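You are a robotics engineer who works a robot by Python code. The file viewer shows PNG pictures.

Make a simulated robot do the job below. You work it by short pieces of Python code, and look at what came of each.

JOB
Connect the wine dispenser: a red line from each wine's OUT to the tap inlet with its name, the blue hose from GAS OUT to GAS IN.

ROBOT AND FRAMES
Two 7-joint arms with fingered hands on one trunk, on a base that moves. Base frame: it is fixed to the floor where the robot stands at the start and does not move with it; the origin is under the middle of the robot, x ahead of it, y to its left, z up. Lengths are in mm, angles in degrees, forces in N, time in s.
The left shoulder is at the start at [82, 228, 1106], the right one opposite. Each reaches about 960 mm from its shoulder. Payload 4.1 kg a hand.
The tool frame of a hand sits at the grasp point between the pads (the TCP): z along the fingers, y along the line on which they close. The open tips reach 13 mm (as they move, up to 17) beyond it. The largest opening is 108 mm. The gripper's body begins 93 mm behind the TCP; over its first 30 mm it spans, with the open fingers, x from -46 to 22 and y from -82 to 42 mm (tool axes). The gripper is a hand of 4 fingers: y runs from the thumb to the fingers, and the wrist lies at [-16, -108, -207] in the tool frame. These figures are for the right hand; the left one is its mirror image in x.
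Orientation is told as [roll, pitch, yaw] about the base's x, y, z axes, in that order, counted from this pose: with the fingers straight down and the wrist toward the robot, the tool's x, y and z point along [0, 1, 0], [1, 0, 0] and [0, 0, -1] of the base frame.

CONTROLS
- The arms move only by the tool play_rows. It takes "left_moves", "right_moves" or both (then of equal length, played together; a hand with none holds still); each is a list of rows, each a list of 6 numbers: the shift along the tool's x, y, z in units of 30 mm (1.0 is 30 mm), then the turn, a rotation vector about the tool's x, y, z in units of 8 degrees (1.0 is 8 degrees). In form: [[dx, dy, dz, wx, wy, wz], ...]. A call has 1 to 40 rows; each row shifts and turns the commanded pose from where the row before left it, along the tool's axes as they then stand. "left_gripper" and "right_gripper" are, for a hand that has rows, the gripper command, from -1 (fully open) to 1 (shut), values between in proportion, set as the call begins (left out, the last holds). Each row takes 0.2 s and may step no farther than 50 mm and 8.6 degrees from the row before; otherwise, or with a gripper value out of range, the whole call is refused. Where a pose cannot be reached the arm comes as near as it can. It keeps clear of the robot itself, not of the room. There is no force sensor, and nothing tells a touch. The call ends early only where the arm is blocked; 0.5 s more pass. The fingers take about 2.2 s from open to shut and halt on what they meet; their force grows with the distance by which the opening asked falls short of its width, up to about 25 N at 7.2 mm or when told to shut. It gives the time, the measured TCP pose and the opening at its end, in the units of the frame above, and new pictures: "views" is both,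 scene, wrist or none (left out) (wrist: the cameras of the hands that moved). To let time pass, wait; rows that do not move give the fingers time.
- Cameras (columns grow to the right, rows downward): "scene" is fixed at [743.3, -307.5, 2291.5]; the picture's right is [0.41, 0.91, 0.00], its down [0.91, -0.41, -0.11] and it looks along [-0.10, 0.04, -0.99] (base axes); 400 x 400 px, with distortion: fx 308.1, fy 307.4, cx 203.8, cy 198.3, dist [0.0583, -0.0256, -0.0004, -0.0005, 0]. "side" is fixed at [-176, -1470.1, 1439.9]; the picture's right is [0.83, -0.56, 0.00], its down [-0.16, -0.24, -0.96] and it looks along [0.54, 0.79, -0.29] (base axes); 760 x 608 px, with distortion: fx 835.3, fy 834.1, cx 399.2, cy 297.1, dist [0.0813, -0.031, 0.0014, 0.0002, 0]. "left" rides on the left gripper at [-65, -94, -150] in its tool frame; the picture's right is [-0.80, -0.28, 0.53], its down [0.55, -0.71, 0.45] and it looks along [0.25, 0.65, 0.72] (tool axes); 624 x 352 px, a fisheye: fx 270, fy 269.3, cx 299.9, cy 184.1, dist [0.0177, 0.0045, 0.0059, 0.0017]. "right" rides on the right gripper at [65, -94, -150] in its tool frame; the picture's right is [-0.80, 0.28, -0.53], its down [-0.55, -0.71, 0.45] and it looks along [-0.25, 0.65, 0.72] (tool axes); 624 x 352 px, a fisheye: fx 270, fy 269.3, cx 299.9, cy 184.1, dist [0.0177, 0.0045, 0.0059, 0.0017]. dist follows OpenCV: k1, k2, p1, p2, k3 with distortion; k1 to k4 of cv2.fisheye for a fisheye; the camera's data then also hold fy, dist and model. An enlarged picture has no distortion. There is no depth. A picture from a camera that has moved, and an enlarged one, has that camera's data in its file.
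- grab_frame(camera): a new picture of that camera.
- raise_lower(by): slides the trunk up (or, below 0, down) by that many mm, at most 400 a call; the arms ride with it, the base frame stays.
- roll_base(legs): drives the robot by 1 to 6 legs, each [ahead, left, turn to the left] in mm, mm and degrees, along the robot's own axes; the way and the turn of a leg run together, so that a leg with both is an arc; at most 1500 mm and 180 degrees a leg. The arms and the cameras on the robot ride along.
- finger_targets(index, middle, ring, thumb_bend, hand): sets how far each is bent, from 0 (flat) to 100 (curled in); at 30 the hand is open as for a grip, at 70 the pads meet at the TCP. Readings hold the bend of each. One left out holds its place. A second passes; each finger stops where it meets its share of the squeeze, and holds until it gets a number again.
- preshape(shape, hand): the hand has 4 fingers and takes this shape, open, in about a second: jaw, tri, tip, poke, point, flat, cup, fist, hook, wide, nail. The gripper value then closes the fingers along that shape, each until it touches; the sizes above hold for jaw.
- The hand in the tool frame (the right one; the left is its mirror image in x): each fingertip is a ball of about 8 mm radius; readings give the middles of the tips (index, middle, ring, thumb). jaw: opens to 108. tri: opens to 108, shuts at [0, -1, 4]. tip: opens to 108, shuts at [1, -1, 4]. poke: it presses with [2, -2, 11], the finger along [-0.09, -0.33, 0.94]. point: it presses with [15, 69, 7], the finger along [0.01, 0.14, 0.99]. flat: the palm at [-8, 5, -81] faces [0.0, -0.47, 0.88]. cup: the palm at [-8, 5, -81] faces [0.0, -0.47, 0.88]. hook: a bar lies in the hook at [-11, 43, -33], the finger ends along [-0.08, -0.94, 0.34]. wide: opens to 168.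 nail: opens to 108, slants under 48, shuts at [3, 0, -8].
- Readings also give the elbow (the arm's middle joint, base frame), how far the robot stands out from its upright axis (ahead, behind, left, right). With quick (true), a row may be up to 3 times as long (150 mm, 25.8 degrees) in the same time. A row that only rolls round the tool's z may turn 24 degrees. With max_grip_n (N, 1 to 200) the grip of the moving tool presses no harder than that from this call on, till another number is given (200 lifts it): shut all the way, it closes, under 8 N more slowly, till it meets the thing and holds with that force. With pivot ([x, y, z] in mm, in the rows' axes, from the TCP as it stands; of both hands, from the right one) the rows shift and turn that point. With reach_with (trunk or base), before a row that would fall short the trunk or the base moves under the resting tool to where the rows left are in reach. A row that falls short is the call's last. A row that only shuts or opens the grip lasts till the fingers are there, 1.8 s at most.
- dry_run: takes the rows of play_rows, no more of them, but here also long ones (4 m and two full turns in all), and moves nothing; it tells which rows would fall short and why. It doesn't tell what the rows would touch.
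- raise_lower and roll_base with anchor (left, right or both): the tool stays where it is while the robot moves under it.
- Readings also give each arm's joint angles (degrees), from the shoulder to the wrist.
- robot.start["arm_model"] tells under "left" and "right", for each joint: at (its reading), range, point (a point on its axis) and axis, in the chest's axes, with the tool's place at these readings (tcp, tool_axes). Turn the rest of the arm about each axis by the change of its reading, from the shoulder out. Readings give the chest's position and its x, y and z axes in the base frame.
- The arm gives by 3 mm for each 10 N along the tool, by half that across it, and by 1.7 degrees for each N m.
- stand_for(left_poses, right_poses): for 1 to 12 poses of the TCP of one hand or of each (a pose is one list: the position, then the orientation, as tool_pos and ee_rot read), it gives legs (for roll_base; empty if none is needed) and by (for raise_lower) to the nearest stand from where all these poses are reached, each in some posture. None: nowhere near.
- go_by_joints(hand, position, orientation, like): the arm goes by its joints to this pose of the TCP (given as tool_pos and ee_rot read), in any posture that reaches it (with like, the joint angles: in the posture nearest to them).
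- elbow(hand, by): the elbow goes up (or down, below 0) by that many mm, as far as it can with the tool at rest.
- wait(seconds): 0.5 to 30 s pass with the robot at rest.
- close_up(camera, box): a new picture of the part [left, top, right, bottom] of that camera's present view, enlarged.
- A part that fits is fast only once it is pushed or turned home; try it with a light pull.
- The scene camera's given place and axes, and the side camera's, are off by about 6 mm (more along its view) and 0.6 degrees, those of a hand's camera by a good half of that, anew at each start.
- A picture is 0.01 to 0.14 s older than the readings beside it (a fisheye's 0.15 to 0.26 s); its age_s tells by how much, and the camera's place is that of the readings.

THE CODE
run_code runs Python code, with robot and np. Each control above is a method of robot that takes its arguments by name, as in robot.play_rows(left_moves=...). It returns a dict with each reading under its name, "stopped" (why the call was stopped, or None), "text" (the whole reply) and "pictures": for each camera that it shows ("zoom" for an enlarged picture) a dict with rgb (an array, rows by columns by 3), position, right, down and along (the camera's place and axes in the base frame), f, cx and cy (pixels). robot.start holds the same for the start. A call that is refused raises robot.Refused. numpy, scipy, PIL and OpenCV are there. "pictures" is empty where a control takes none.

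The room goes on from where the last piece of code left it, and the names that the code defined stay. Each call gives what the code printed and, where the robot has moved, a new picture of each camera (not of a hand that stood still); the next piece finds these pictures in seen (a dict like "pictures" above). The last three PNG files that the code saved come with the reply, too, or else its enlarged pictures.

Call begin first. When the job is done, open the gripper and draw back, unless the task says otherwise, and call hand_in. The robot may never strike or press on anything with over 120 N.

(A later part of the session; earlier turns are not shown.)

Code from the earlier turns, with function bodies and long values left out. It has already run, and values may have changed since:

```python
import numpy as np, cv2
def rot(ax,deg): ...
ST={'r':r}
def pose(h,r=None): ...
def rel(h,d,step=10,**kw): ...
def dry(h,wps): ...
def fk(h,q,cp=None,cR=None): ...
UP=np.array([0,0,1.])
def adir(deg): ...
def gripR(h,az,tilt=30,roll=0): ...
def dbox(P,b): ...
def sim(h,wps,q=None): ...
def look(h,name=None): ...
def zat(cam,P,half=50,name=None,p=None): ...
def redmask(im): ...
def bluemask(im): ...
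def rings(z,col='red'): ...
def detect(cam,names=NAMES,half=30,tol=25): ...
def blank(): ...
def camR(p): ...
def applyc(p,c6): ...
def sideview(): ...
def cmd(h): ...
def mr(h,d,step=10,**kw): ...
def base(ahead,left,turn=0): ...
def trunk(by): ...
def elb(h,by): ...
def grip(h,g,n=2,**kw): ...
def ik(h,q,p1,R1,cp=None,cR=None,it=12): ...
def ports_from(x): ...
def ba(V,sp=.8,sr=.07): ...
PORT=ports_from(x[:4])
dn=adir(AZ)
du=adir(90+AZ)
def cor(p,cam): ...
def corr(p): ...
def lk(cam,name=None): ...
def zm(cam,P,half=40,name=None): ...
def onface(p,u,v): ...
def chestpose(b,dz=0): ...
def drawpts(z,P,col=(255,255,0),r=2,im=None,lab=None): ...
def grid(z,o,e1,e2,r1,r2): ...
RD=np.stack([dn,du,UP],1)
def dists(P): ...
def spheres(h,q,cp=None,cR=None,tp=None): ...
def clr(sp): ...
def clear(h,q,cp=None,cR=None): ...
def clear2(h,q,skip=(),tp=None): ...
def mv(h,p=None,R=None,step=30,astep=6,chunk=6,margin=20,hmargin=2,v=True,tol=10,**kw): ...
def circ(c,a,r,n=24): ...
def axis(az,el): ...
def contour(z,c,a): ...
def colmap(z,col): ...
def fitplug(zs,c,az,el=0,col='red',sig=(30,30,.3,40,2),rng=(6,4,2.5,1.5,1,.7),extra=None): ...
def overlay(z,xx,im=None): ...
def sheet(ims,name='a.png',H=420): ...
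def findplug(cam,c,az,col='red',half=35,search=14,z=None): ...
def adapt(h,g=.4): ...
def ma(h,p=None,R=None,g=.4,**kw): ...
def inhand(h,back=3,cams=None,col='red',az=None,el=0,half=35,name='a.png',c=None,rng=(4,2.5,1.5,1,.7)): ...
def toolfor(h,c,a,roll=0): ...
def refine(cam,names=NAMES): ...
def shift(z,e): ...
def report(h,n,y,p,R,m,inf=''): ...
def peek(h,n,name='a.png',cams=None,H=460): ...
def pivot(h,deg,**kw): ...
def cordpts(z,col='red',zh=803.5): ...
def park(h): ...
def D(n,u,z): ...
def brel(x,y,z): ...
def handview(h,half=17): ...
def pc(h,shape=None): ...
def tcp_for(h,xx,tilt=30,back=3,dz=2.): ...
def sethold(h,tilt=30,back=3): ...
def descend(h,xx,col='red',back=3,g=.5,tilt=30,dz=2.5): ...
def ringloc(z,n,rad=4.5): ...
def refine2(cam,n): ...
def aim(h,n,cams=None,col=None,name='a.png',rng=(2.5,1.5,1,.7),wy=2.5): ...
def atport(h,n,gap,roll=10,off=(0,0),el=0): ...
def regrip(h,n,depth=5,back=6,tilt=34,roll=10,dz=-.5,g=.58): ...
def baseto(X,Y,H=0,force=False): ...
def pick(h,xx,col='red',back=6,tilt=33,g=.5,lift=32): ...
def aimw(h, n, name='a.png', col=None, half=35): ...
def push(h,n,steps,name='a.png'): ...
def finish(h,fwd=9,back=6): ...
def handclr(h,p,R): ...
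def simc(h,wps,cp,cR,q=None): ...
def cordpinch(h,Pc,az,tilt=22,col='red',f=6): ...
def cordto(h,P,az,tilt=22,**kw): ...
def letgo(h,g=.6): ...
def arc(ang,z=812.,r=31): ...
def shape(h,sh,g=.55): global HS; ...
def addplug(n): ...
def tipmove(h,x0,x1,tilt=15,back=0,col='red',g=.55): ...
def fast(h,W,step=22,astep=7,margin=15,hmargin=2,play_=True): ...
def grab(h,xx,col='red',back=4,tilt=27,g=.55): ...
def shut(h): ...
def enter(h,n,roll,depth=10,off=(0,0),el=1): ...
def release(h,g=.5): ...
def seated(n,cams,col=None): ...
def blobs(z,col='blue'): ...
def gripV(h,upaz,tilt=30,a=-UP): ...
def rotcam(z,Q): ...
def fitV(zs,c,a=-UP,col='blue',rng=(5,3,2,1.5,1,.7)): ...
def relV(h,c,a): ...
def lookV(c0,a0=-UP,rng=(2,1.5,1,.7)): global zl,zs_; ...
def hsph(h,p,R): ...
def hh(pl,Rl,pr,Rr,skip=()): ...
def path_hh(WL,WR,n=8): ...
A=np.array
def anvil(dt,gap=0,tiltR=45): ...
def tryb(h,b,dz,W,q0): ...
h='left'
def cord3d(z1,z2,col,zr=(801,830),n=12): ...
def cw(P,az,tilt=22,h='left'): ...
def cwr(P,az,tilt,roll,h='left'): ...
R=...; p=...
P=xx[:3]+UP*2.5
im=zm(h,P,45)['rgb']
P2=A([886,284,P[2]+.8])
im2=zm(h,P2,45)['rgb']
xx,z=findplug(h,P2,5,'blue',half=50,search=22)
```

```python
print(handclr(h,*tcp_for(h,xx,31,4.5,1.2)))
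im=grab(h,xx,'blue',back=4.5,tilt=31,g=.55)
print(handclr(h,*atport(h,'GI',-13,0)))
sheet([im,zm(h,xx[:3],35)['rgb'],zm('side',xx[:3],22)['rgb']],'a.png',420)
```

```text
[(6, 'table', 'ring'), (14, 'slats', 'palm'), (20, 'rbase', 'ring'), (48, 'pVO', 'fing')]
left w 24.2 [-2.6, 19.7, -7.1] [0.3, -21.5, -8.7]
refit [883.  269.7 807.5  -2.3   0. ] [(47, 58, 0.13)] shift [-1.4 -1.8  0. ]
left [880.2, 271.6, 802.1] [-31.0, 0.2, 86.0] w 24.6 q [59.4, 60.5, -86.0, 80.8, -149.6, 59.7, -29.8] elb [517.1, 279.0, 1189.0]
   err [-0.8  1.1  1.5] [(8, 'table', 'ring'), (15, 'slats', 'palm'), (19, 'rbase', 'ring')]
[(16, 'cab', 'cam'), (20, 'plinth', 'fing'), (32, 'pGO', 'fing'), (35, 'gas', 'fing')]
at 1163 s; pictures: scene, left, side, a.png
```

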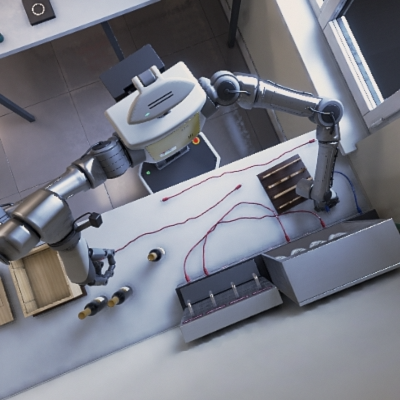

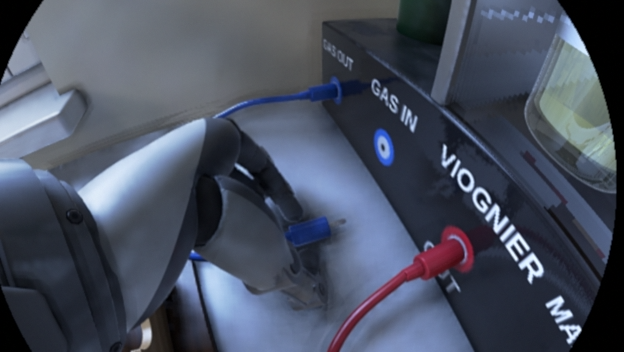

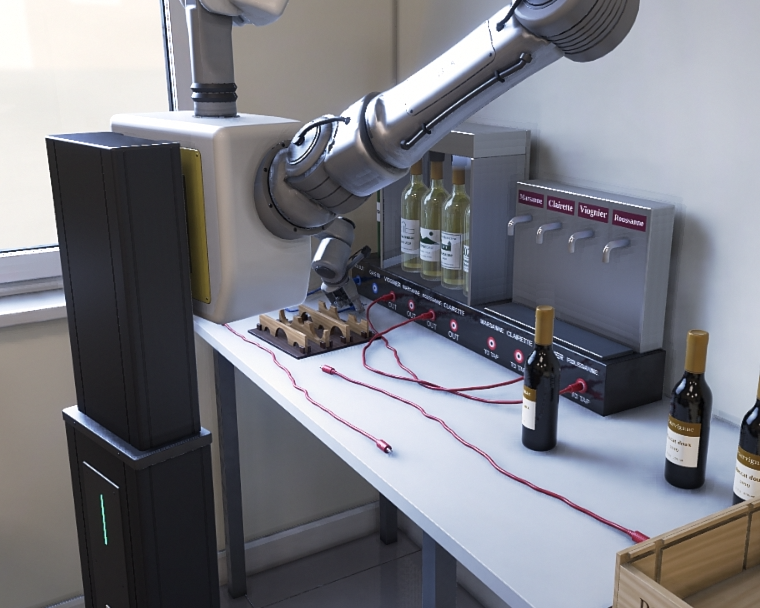

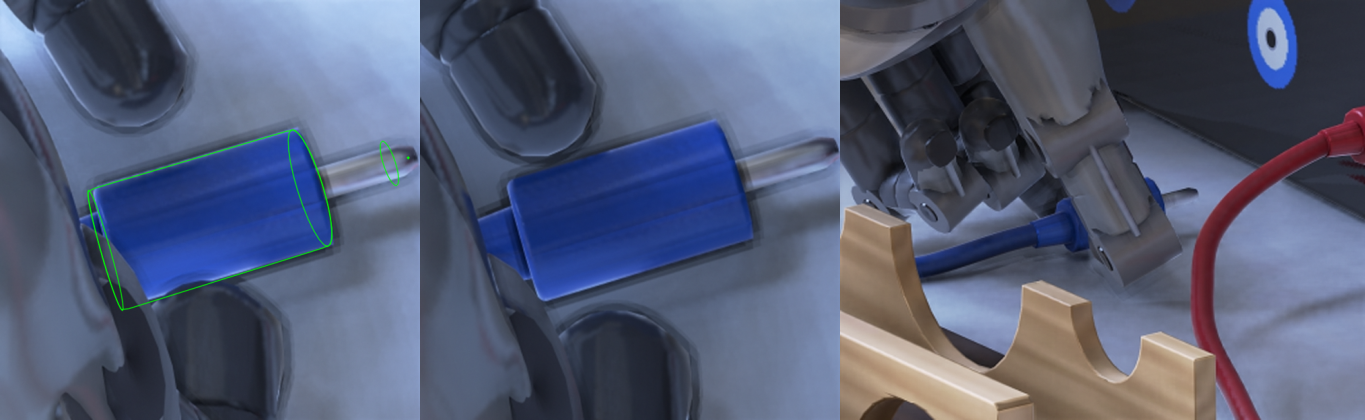

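```python
mr(h,dn*1.0,v=False,hmargin=0)
shut(h)
fast(h,[atport(h,'GI',30,0,off=(-12,0)),atport(h,'GI',14,0),atport(h,'GI',5.5,0)],step=8,astep=5,margin=10);adapt(h,.4);print(ST['r']['left_grip_width'])
y=aim(h,'GI')
```

```text
left w 11.7 [-1.5, 12.8, -8.3] [-0.8, -14.3, -8.8]
10.0
ring left score 0.201 [ 0.7 -0.6 -0. ]; ring side score 0.270 [-0.2  0.1  0.1]; 
tip-port (n,u,z) [-4.8  0.7  5. ] daz -0.4 el 6.6 [(34, 58, 0.09), (18, 58, 0.12)] rel pinch [ 5.4 -0.4 -3.8]
at 1173 s; pictures: scene, left, side, a.png
```

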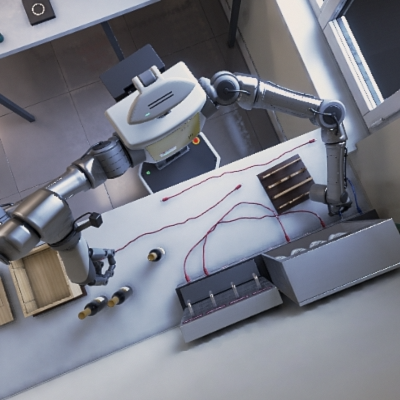

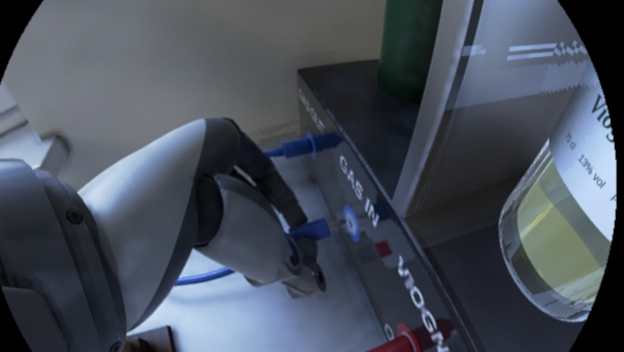

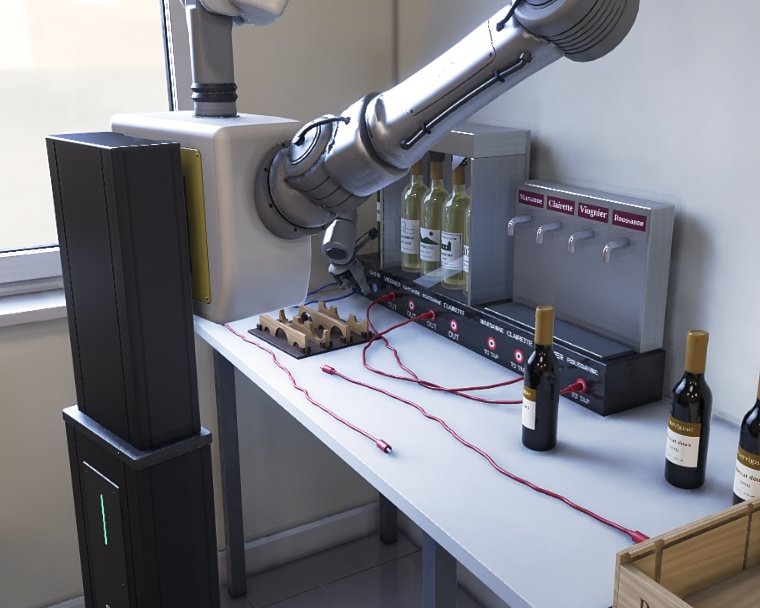

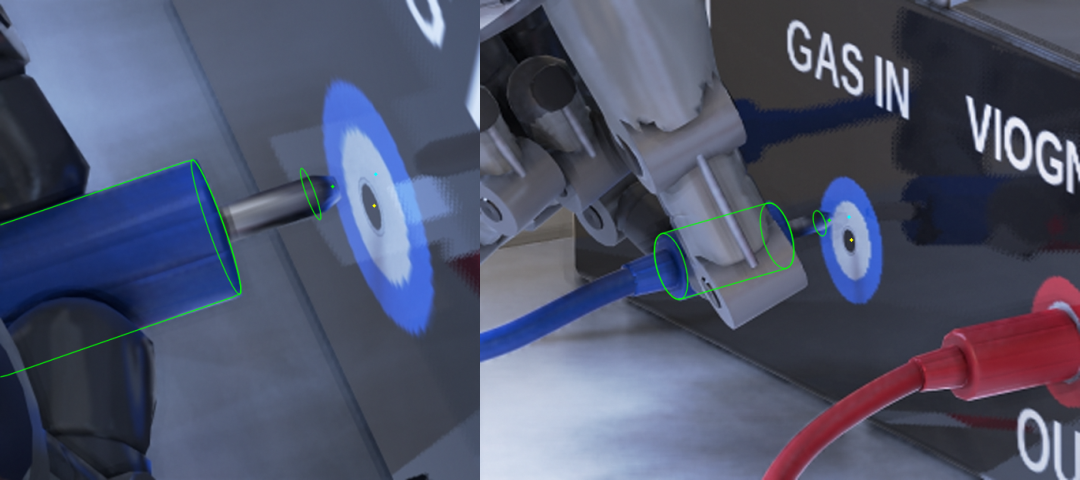

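```python
fast(h,[atport(h,'GI',3.5,0,el=3)],step=3,astep=2.5,play_=None)
y=aim(h,'GI');print(ST['r']['left_grip_width'],handclr(h,*atport(h,'GI',-7,0,el=3)))
```

```text
ring left score 0.170 [0.8 0.1 0.3]; ring side score 0.256 [-0.1  0.1  0.1]; 
tip-port (n,u,z) [-3.1 -0.8 -0.4] daz 0.6 el 2.9 [(30, 58, 0.19), (16, 58, 0.2)] rel pinch [ 4.3 -1.5 -2.8]
10.1 [(14, 'cab', 'cam'), (24, 'plinth', 'fing'), (29, 'pGO', 'fing'), (39, 'gas', 'fing')]
at 1177 s; pictures: scene, left, side, a.png
```

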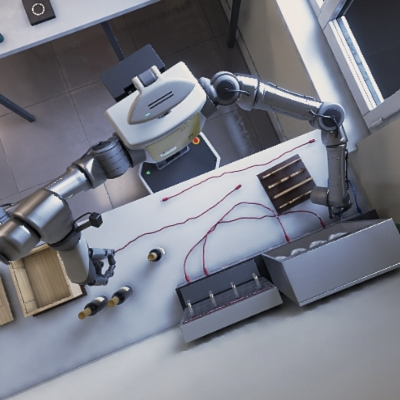

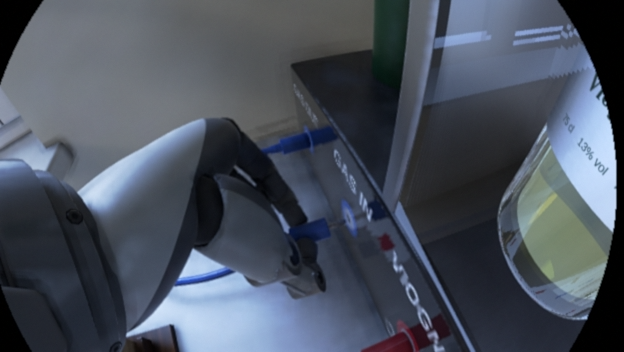

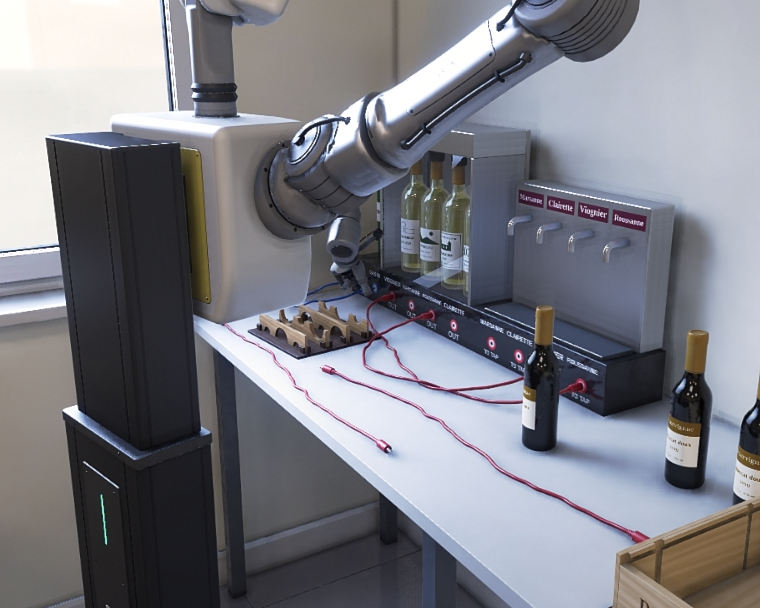

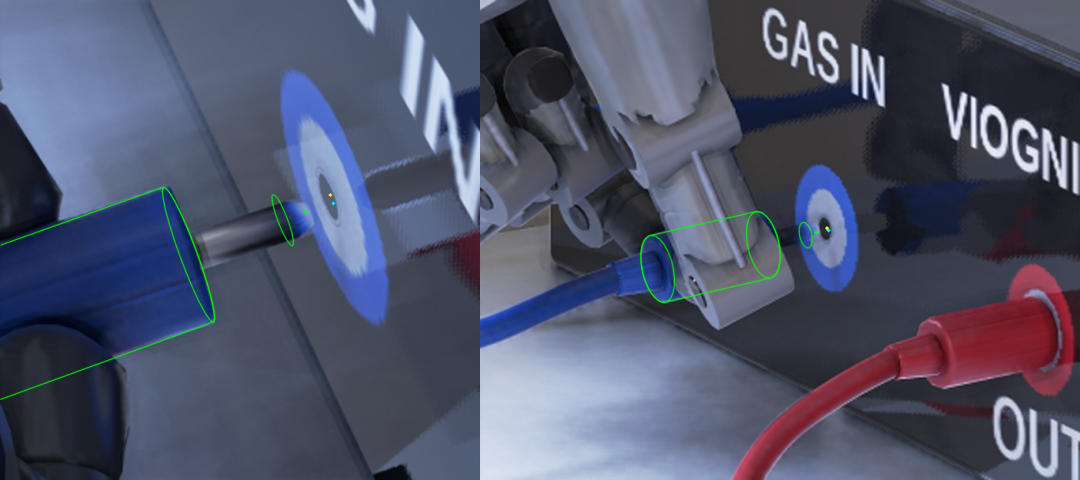

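```python
fast(h,[atport(h,'GI',2,0,off=(.3,.4),el=3),atport(h,'GI',1,0,off=(.3,.4),el=3),atport(h,'GI',-10,0,off=(.3,.2),el=3)],step=3,play_=None)
print('lag',(pose(h)[0]-cmd(h)[0])@RD,ST['r']['left_grip_width'],handclr(h,*pose(h)));peek(h,'GI')
```

```text
lag [-4.4  0.6 -0.1] 10.0 [(15, 'cab', 'cam'), (25, 'plinth', 'fing'), (28, 'pGO', 'fing'), (40, 'gas', 'fing')]
at 1182 s; pictures: scene, left, side, a.png
```

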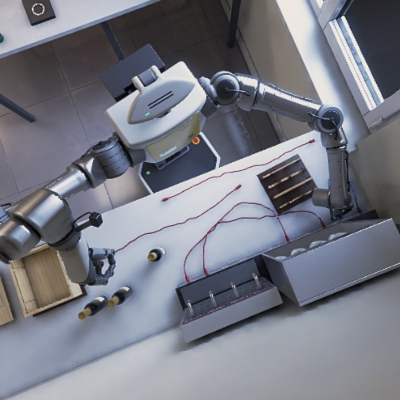

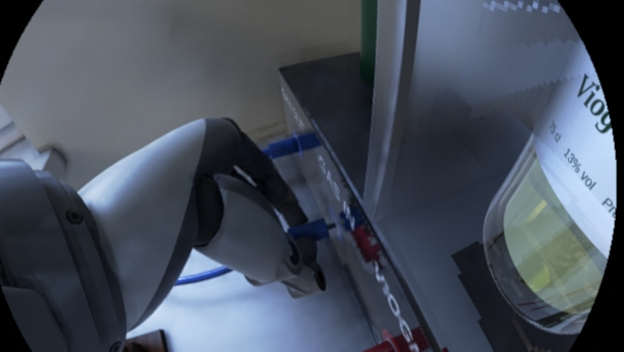

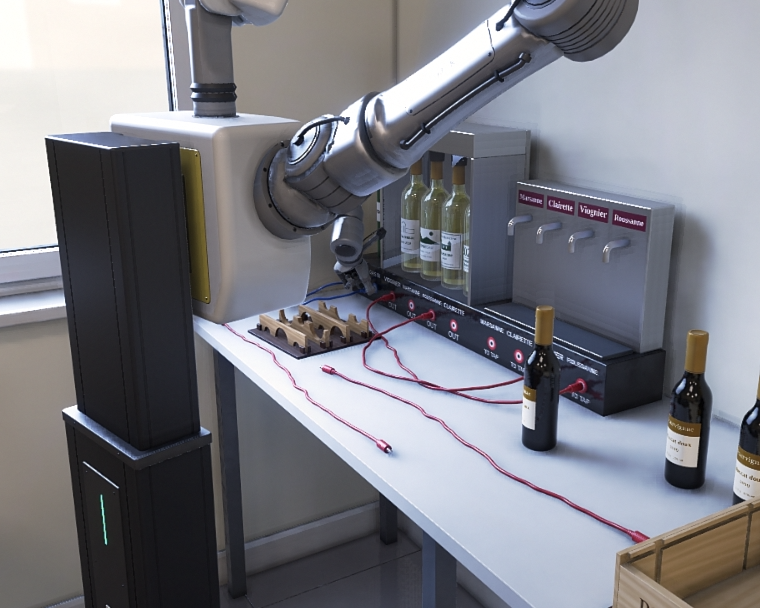

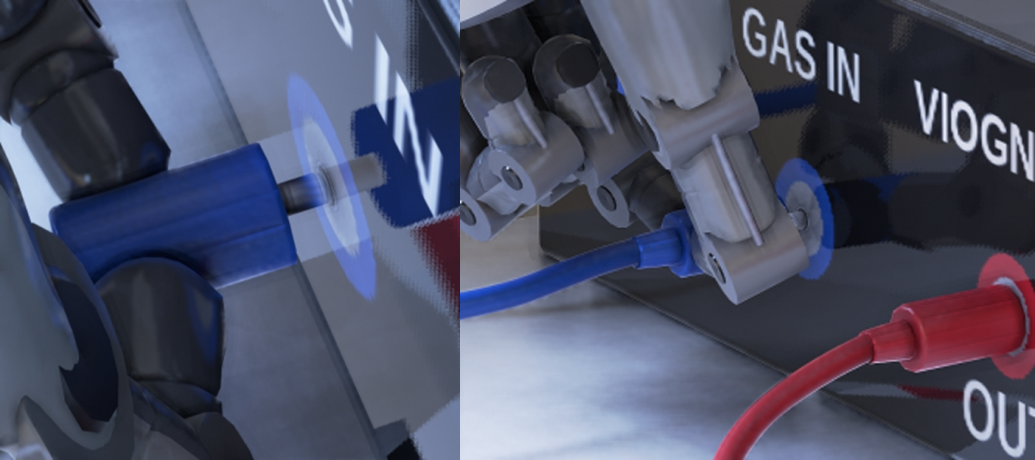

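```python
def lean(h,deg,d=(0,0,0),**kw):
    p,R=cmd(h);m=p+R@pc(h);R2=rot(du,-deg)@R;mv(h,m+A(d)-R2@pc(h),R2,astep=2,step=2,v=False,tol=14,**kw)
lean(h,4.5,UP*1.2+dn*1.5)
print(handclr(h,*pose(h))[:2])
push(h,'GI',[4,4,2]);print(handclr(h,*pose(h))[:2])
```

```text
[(25, 'cab', 'cam'), (26, 'plinth', 'fing')]
lag [-6.5 -0.5 -0.1] n -19.0 10.4
lag [-7.6  0.1 -1. ] n -16.0 10.8
lag [-9.2  0.1 -0.7] n -15.6 11.2
[(19, 'cab', 'cam'), (20, 'plinth', 'fing')]
at 1189 s; pictures: scene, left, side, a.png
```

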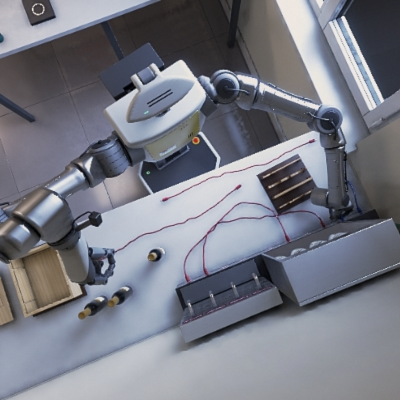

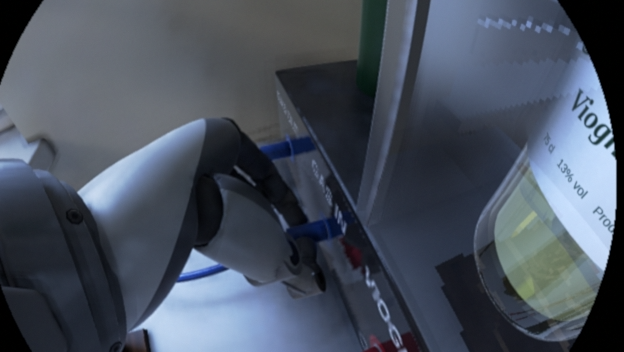

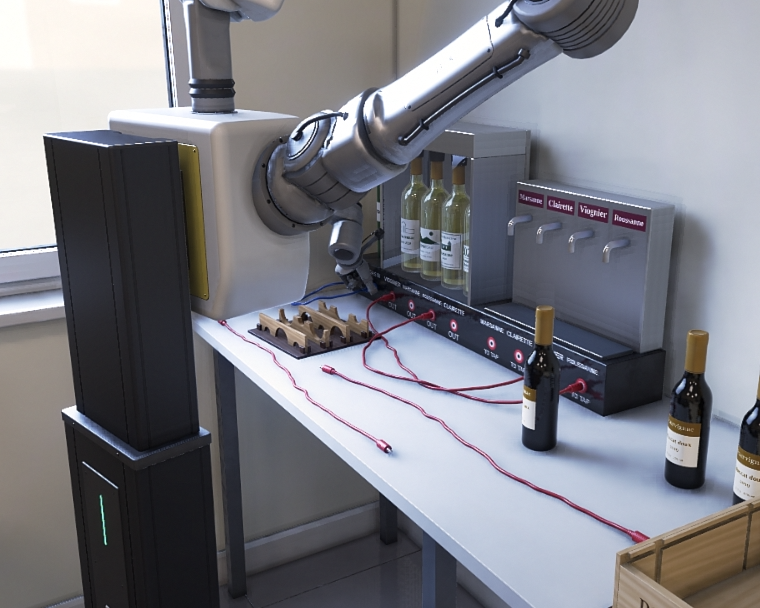

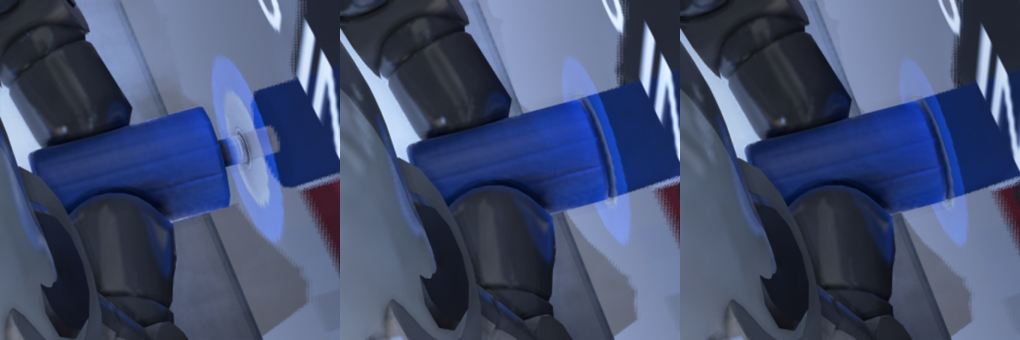

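```python
def stat(): r=ST['r'];print('   base',r['robot x, y, heading'],'chest',r['chest position'])
stat();ims=[]
for s in (-5,-3,-2,-1.5):
    mr(h,dn*s,step=2,v=False,tol=14);print('lag',(pose(h)[0]-cmd(h)[0])@RD,'n %.1f'%((pose(h)[0]-PORT['GI'])@dn),ST['r'][h+'_grip_width'],end='');stat()
    ims.append(zm(h,PORT['GI']-dn*8,22)['rgb'])
sheet(ims,'a.png',380)
```

```text
base [260.9, -282.5, 9.8] chest [263.6, -280.0, 1257.1]
lag [-4.2 -0.9  0.5] n -15.7 10.4   base [261.1, -282.5, 9.8] chest [264.7, -280.0, 1257.5]
lag [-2.6 -0.9  0.7] n -17.1 9.7   base [261.0, -282.5, 9.8] chest [267.8, -280.9, 1258.4]
lag [-0.5 -1.   1.1] n -17.0 9.8   base [261.0, -282.5, 9.8] chest [268.3, -281.0, 1258.4]
lag [ 0.7 -1.4 -1.2] n -17.2 9.5   base [261.0, -282.5, 9.8] chest [268.3, -279.8, 1257.2]
at 1196 s; pictures: scene, side, a.png
```

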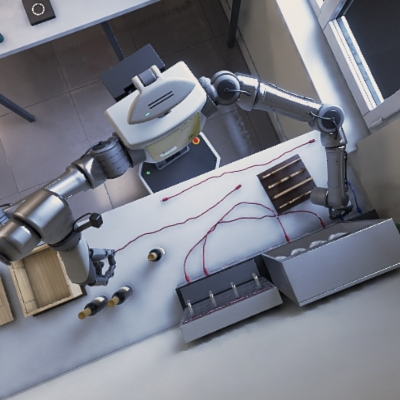

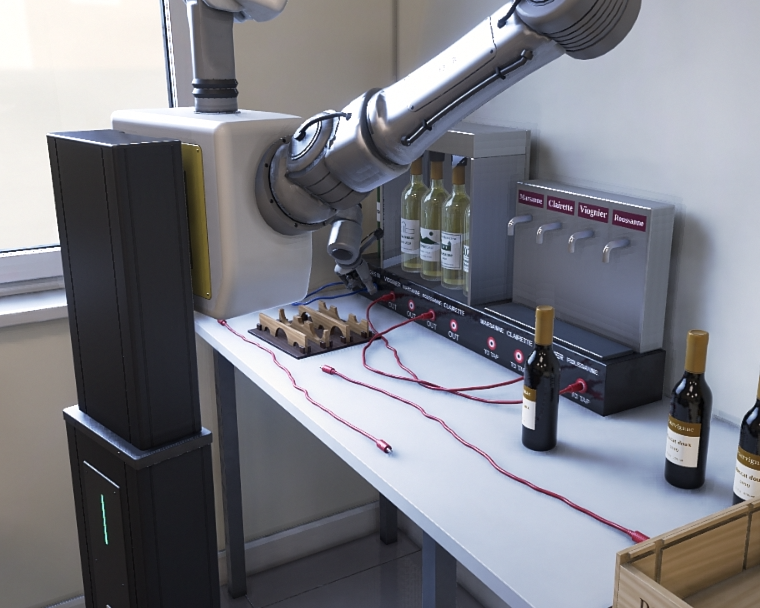

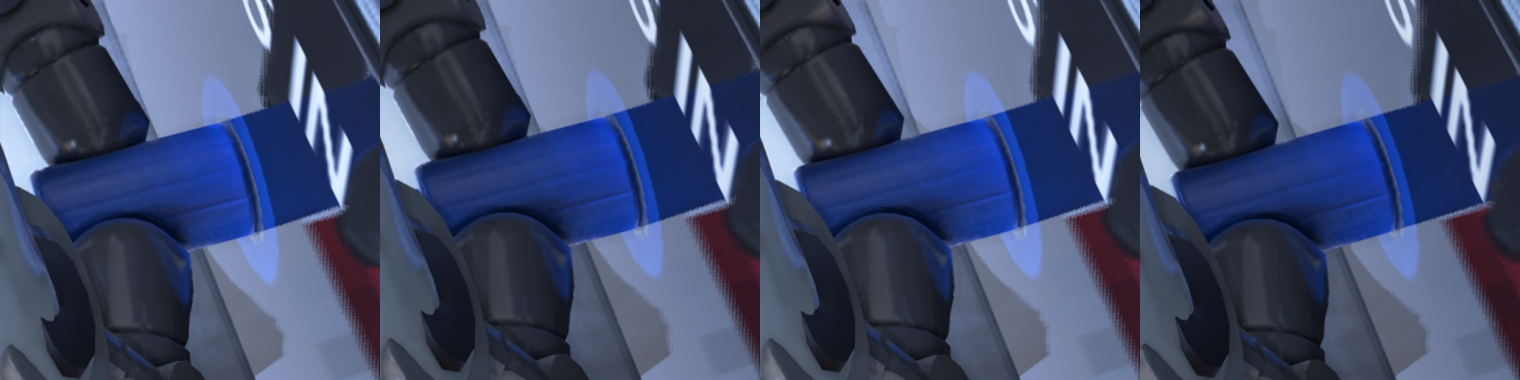

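```python
mr(h,dn*11,step=2.5,v=False,tol=14);print('lag',(pose(h)[0]-cmd(h)[0])@RD,end='');stat()
mr(h,-dn*7,step=3,v=False);grip(h,.5,n=4);print('free lag',(pose(h)[0]-cmd(h)[0])@RD,end='');stat()
release(h);addplug('GI')
ov,raw=seated('GI',['left','side']);ov2,raw2=seated('GO',['left','side'])
sheet(raw+raw2,'a.png',400);sheet([zm('side',[870,280,830],70)['rgb'],zm('scene',[800,300,820],45)['rgb']],'b.png',500)
```

```text
lag [-6.3 -1.4  0.3]   base [260.8, -282.5, 9.8] chest [264.1, -281.0, 1256.9]
left w 28.1 [-1.8, 21.5, -8.1] [-0.5, -22.7, -8.9]
free lag [-1.7 -2.  -0.2]   base [260.9, -282.5, 9.8] chest [266.4, -280.8, 1257.7]
left w 28.1 [-1.8, 21.5, -8.1] [-0.5, -22.7, -8.9]
GI front [ 0.7  1.  -0.9] daz 1.5 el 0.3 [(43, 58, 0.13), (45, 58, 0.18)]
GO front [ 1.1  1.7 -0.8] daz 1.7 el -0.9 [(27, 58, 0.12), (42, 58, 0.14)]
at 1210 s; pictures: scene, left, side, a.png, b.png
```

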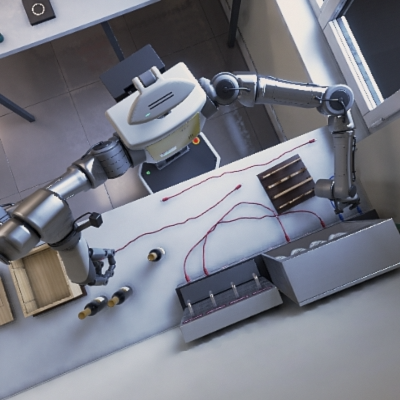

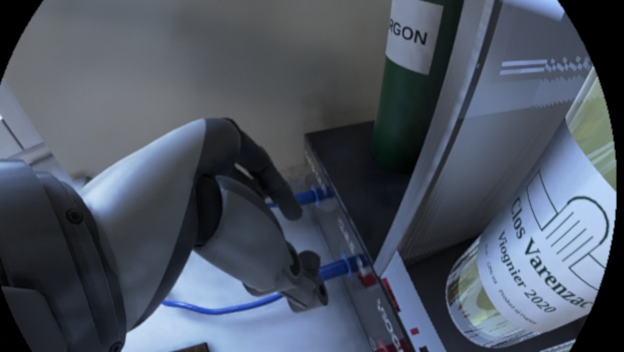

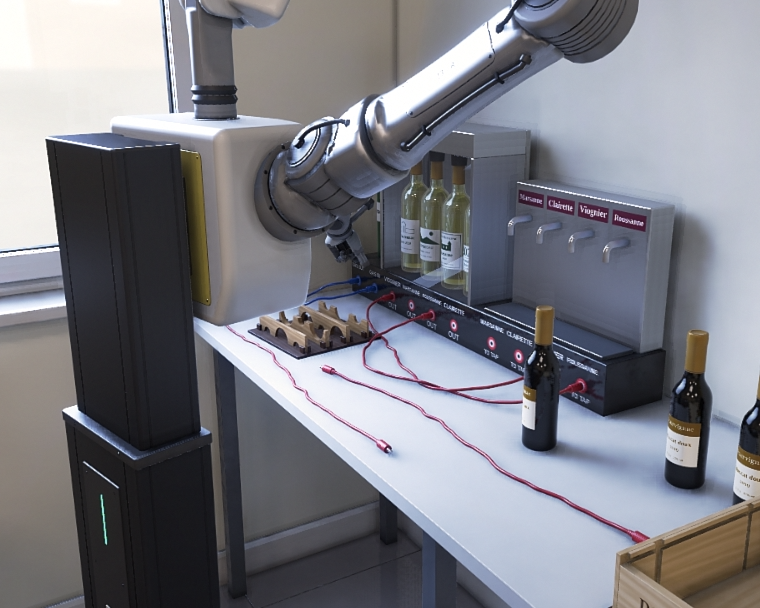

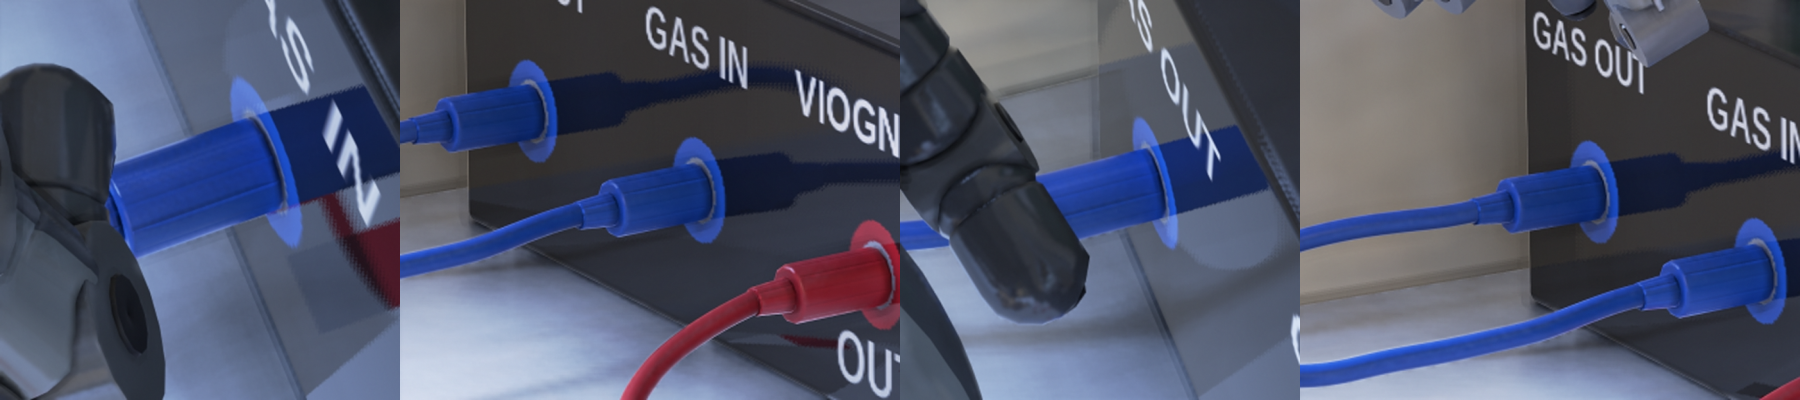

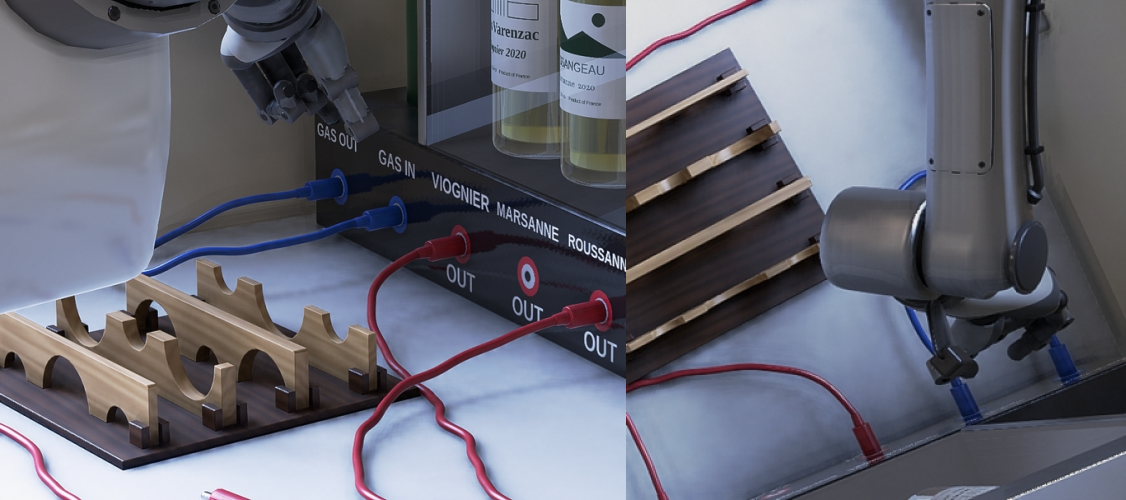

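```python
ma(h,*cw([840,260,980],-20,28),step=15,astep=5,v=False,margin=10)
ma(h,*cw([720,20,1080],-70,15),step=25,astep=5,margin=10)
q0=ST['r']['left_joint angles'];sethold(h,30,4)
for b in [(215,-260,0),(215,-300,-10),(215,-245,-20)]:
    for nm,W in [('pinch',[cw([630,-120,950],-98,10),cw([622,-130,810],-98,10)]),('pick35+MO',[cw([650,-60,950],35,30),cw([650,-60,810],35,30),cw([750,0,920],20,30),atport(h,'MO',-13,0)]),('CO',[cw([650,-60,950],35,30),cw([750,-60,920],20,30),atport(h,'CO',-13,0)]),('pick-100+MT',[cw([680,-380,950],-100,28),cw([680,-380,810],-100,28),cw([760,-280,900],-50,28),atport(h,'MT',-13,0)]),('CT',[cw([760,-280,900],-50,28),atport(h,'CT',-13,0)])]:
        print(b,nm,tryb(h,b,0,W,q0))
z=zm(h,[640,-100,805],100);sheet([z['rgb']],'a.png',500)
```

```text
left [721.6, 18.7, 1070.4] [-14.9, 0.2, 20.0] w 28.1 q [87.5, 85.0, -82.9, 133.0, -117.7, 59.8, -86.1] elb [429.9, 319.9, 1365.6]
   err [ 1.2 -1.2 -1.1] [(86, 'wall', 'elbow'), (165, 'cab', 'fing'), (240, 'slats', 'ring')]
(215, -260, 0) pinch ((122, 'table', 'wrist'), np.float64(0.001), array([  45.,   57.,  -79.,  132., -164.,   68.,  -88.]))
(215, -260, 0) pick35+MO ((63, 'cab', 'wrist'), np.float64(0.002), array([  81.,   49., -114.,   78., -130.,   65.,  -12.]))
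(215, -260, 0) CO ((66, 'cab', 'wrist'), np.float64(0.002), array([  83.,   31., -108.,   76., -126.,   79.,   -6.]))
(215, -260, 0) pick-100+MT ((87, 'plinth', 'wrist'), np.float64(0.001), array([  62.,   16.,  -66.,   69., -159.,  104.,  -25.]))
(215, -260, 0) CT ((80, 'bottle', 'fore'), np.float64(0.001), array([  70.,    4.,  -73.,   53., -152.,  100.,  -21.]))
(215, -300, -10) pinch ((116, 'table', 'elbow'), np.float64(0.05), array([ -14.,   46.,  -13.,  134., -155.,   66., -138.]))
(215, -300, -10) pick35+MO ((63, 'cab', 'wrist'), np.float64(0.002), array([  77.,   66., -115.,   85., -134.,   62.,  -10.]))
(215, -300, -10) CO ((66, 'cab', 'wrist'), np.float64(0.002), array([  78.,   50., -108.,   88., -130.,   79.,   -2.]))
(215, -300, -10) pick-100+MT ((80, 'slats', 'elbow'), np.float64(0.028), array([  67.,   36.,  -82.,   82., -141.,   99.,   -9.]))
(215, -300, -10) CT ((81, 'bottle', 'fore'), np.float64(0.002), array([  66.,   24.,  -75.,   73., -146.,  105.,  -13.]))
(215, -245, -20) pinch ((90, 'table', 'elbow'), np.float64(2.575), array([ -28.,   -8.,   19.,  138., -159.,   76.,  169.]))
(215, -245, -20) pick35+MO ((63, 'cab', 'wrist'), np.float64(0.022), array([  86.,   68., -135.,   93., -130.,   59.,    7.]))
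(215, -245, -20) CO ((44, 'cab', 'elbow'), np.float64(0.022), array([  87.,   50., -127.,   92., -119.,   72.,   13.]))
(215, -245, -20) pick-100+MT ((47, 'cab', 'elbow'), np.float64(0.061), array([  70.,   41.,  -91.,   84., -131.,   98.,    1.]))
(215, -245, -20) CT ((71, 'cab', 'elbow'), np.float64(0.001), array([  65.,   29.,  -76.,   74., -141.,  107.,   -6.]))
at 1220 s; pictures: scene, left, side, a.png
```

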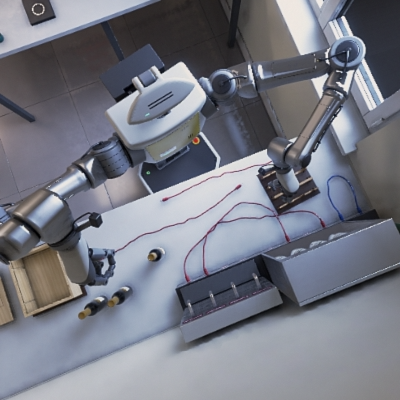

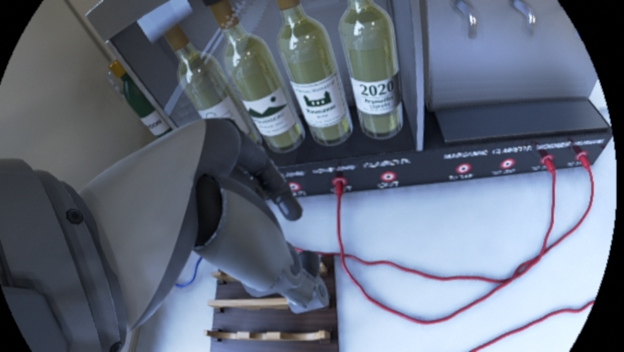

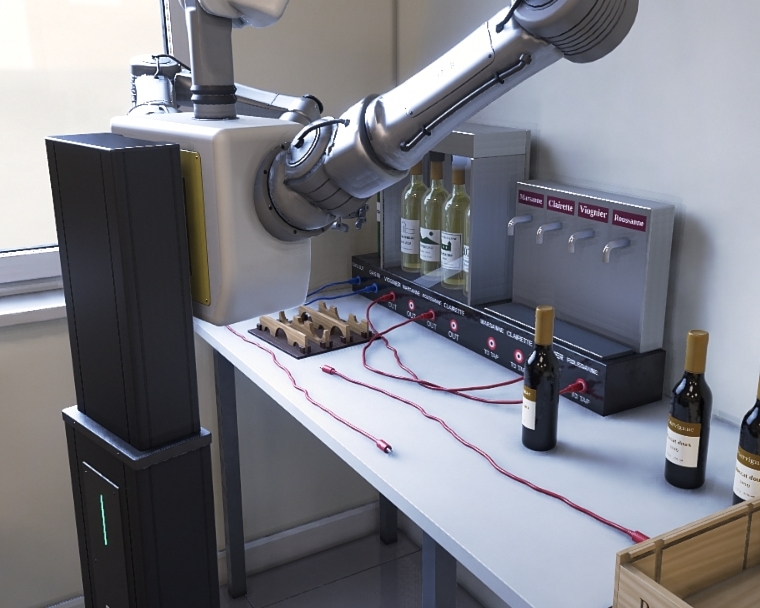

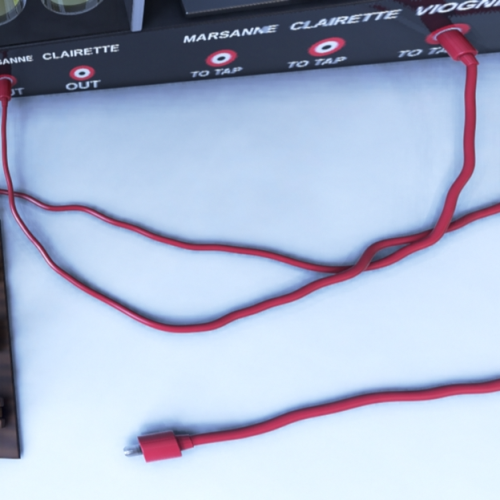

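```python
baseto(150,-255,8)
ma(h,*cw([625,-120,930],-82,12),step=20,astep=5)
z=zm(h,[620,-120,804],70);C=cordpts(z,'red');k=(C[:,0]<660)&(C[:,0]>590)&(C[:,1]>-200);C=C[k];print(C[np.argsort(C[:,1])][::20].round(0)[:,:2].tolist())
sheet([z['rgb']],'a.png',400)
```

```text
way (64, 'wall', 'elbow', 'left')
base [150.8, -252.2, 8.5]
left [625.8, -118.8, 922.4] [-12.2, 0.1, 8.2] w 28.1 q [76.2, 50.8, -86.5, 128.4, -143.0, 72.5, -70.6] elb [502.5, 235.8, 1247.9]
   err [0.5 0.9 0.9] [(141, 'table', 'ring'), (155, 'slats', 'ring'), (163, 'wall', 'elbow')]
[[639.0, -200.0], [636.0, -188.0], [633.0, -175.0], [630.0, -163.0], [626.0, -150.0], [622.0, -139.0], [618.0, -126.0], [616.0, -113.0], [601.0, -63.0]]
at 1228 s; pictures: scene, right, left, side, a.png
```

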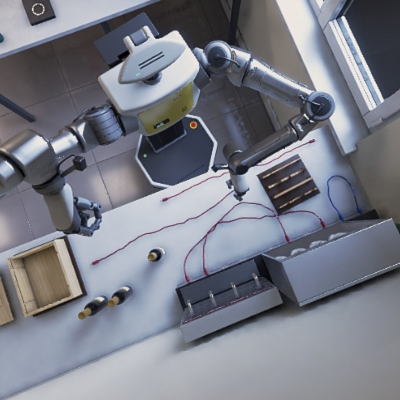

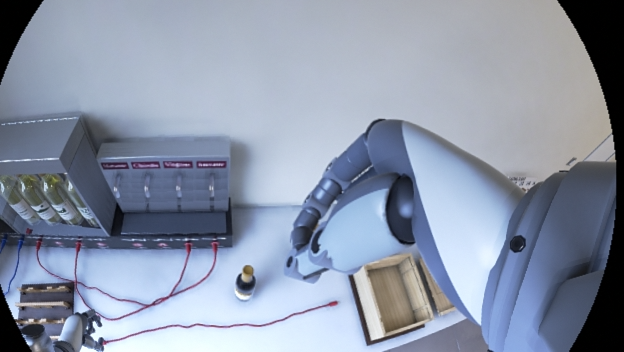

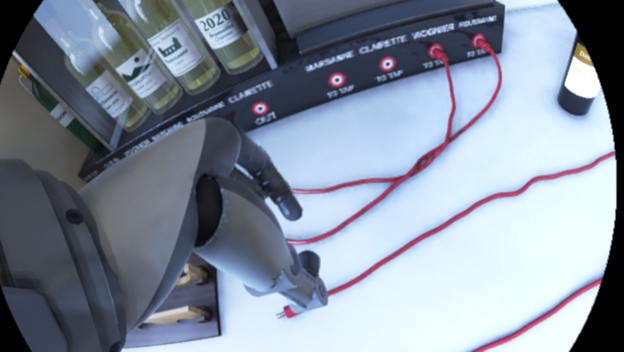

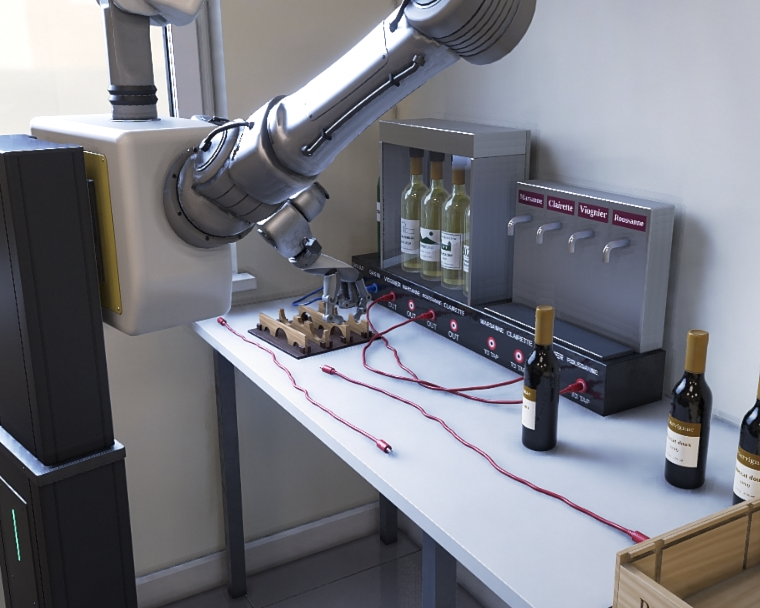

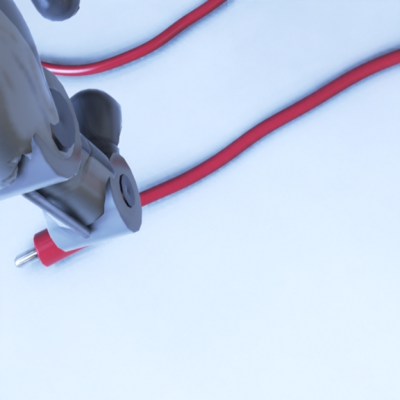

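```python
cordpinch(h,[621,-135],-76,12,'red',8)
ma(h,*cw([660,-135,900],-88,12),step=10,astep=4,v=False)
baseto(215,-265,3)
ma(h,*cw([790,-115,905],-100,12),step=12,astep=4,v=False)
ma(h,*cw([858,-100,890],-108,12),step=10,astep=4)
sheet([zm(h,[860,-90,850],100)['rgb'],zm('side',[860,-90,840],50)['rgb']],'a.png',480)
```

```text
left w 20.8 [-1.4, 17.8, -6.4] [0.3, -18.9, -8.6]
cord off -0.3
left w 0.2 [-3.5, 7.9, -6.2] [-2.0, -7.4, -7.9]
way (113, 'table', 'ring', 'left')
base [214.5, -262.5, 2.9]
left [858.5, -100.4, 879.9] [-11.6, -0.2, -17.8] w 0.2 q [87.7, 53.2, -111.6, 89.7, -107.5, 17.3, -124.5] elb [614.6, 184.1, 1296.3]
   err [ 0.1 -0.5 -1.6] [(17, 'cab', 'fing'), (23, 'plinth', 'fing'), (99, 'table', 'ring')]
at 1253 s; pictures: scene, right, left, side, a.png
```

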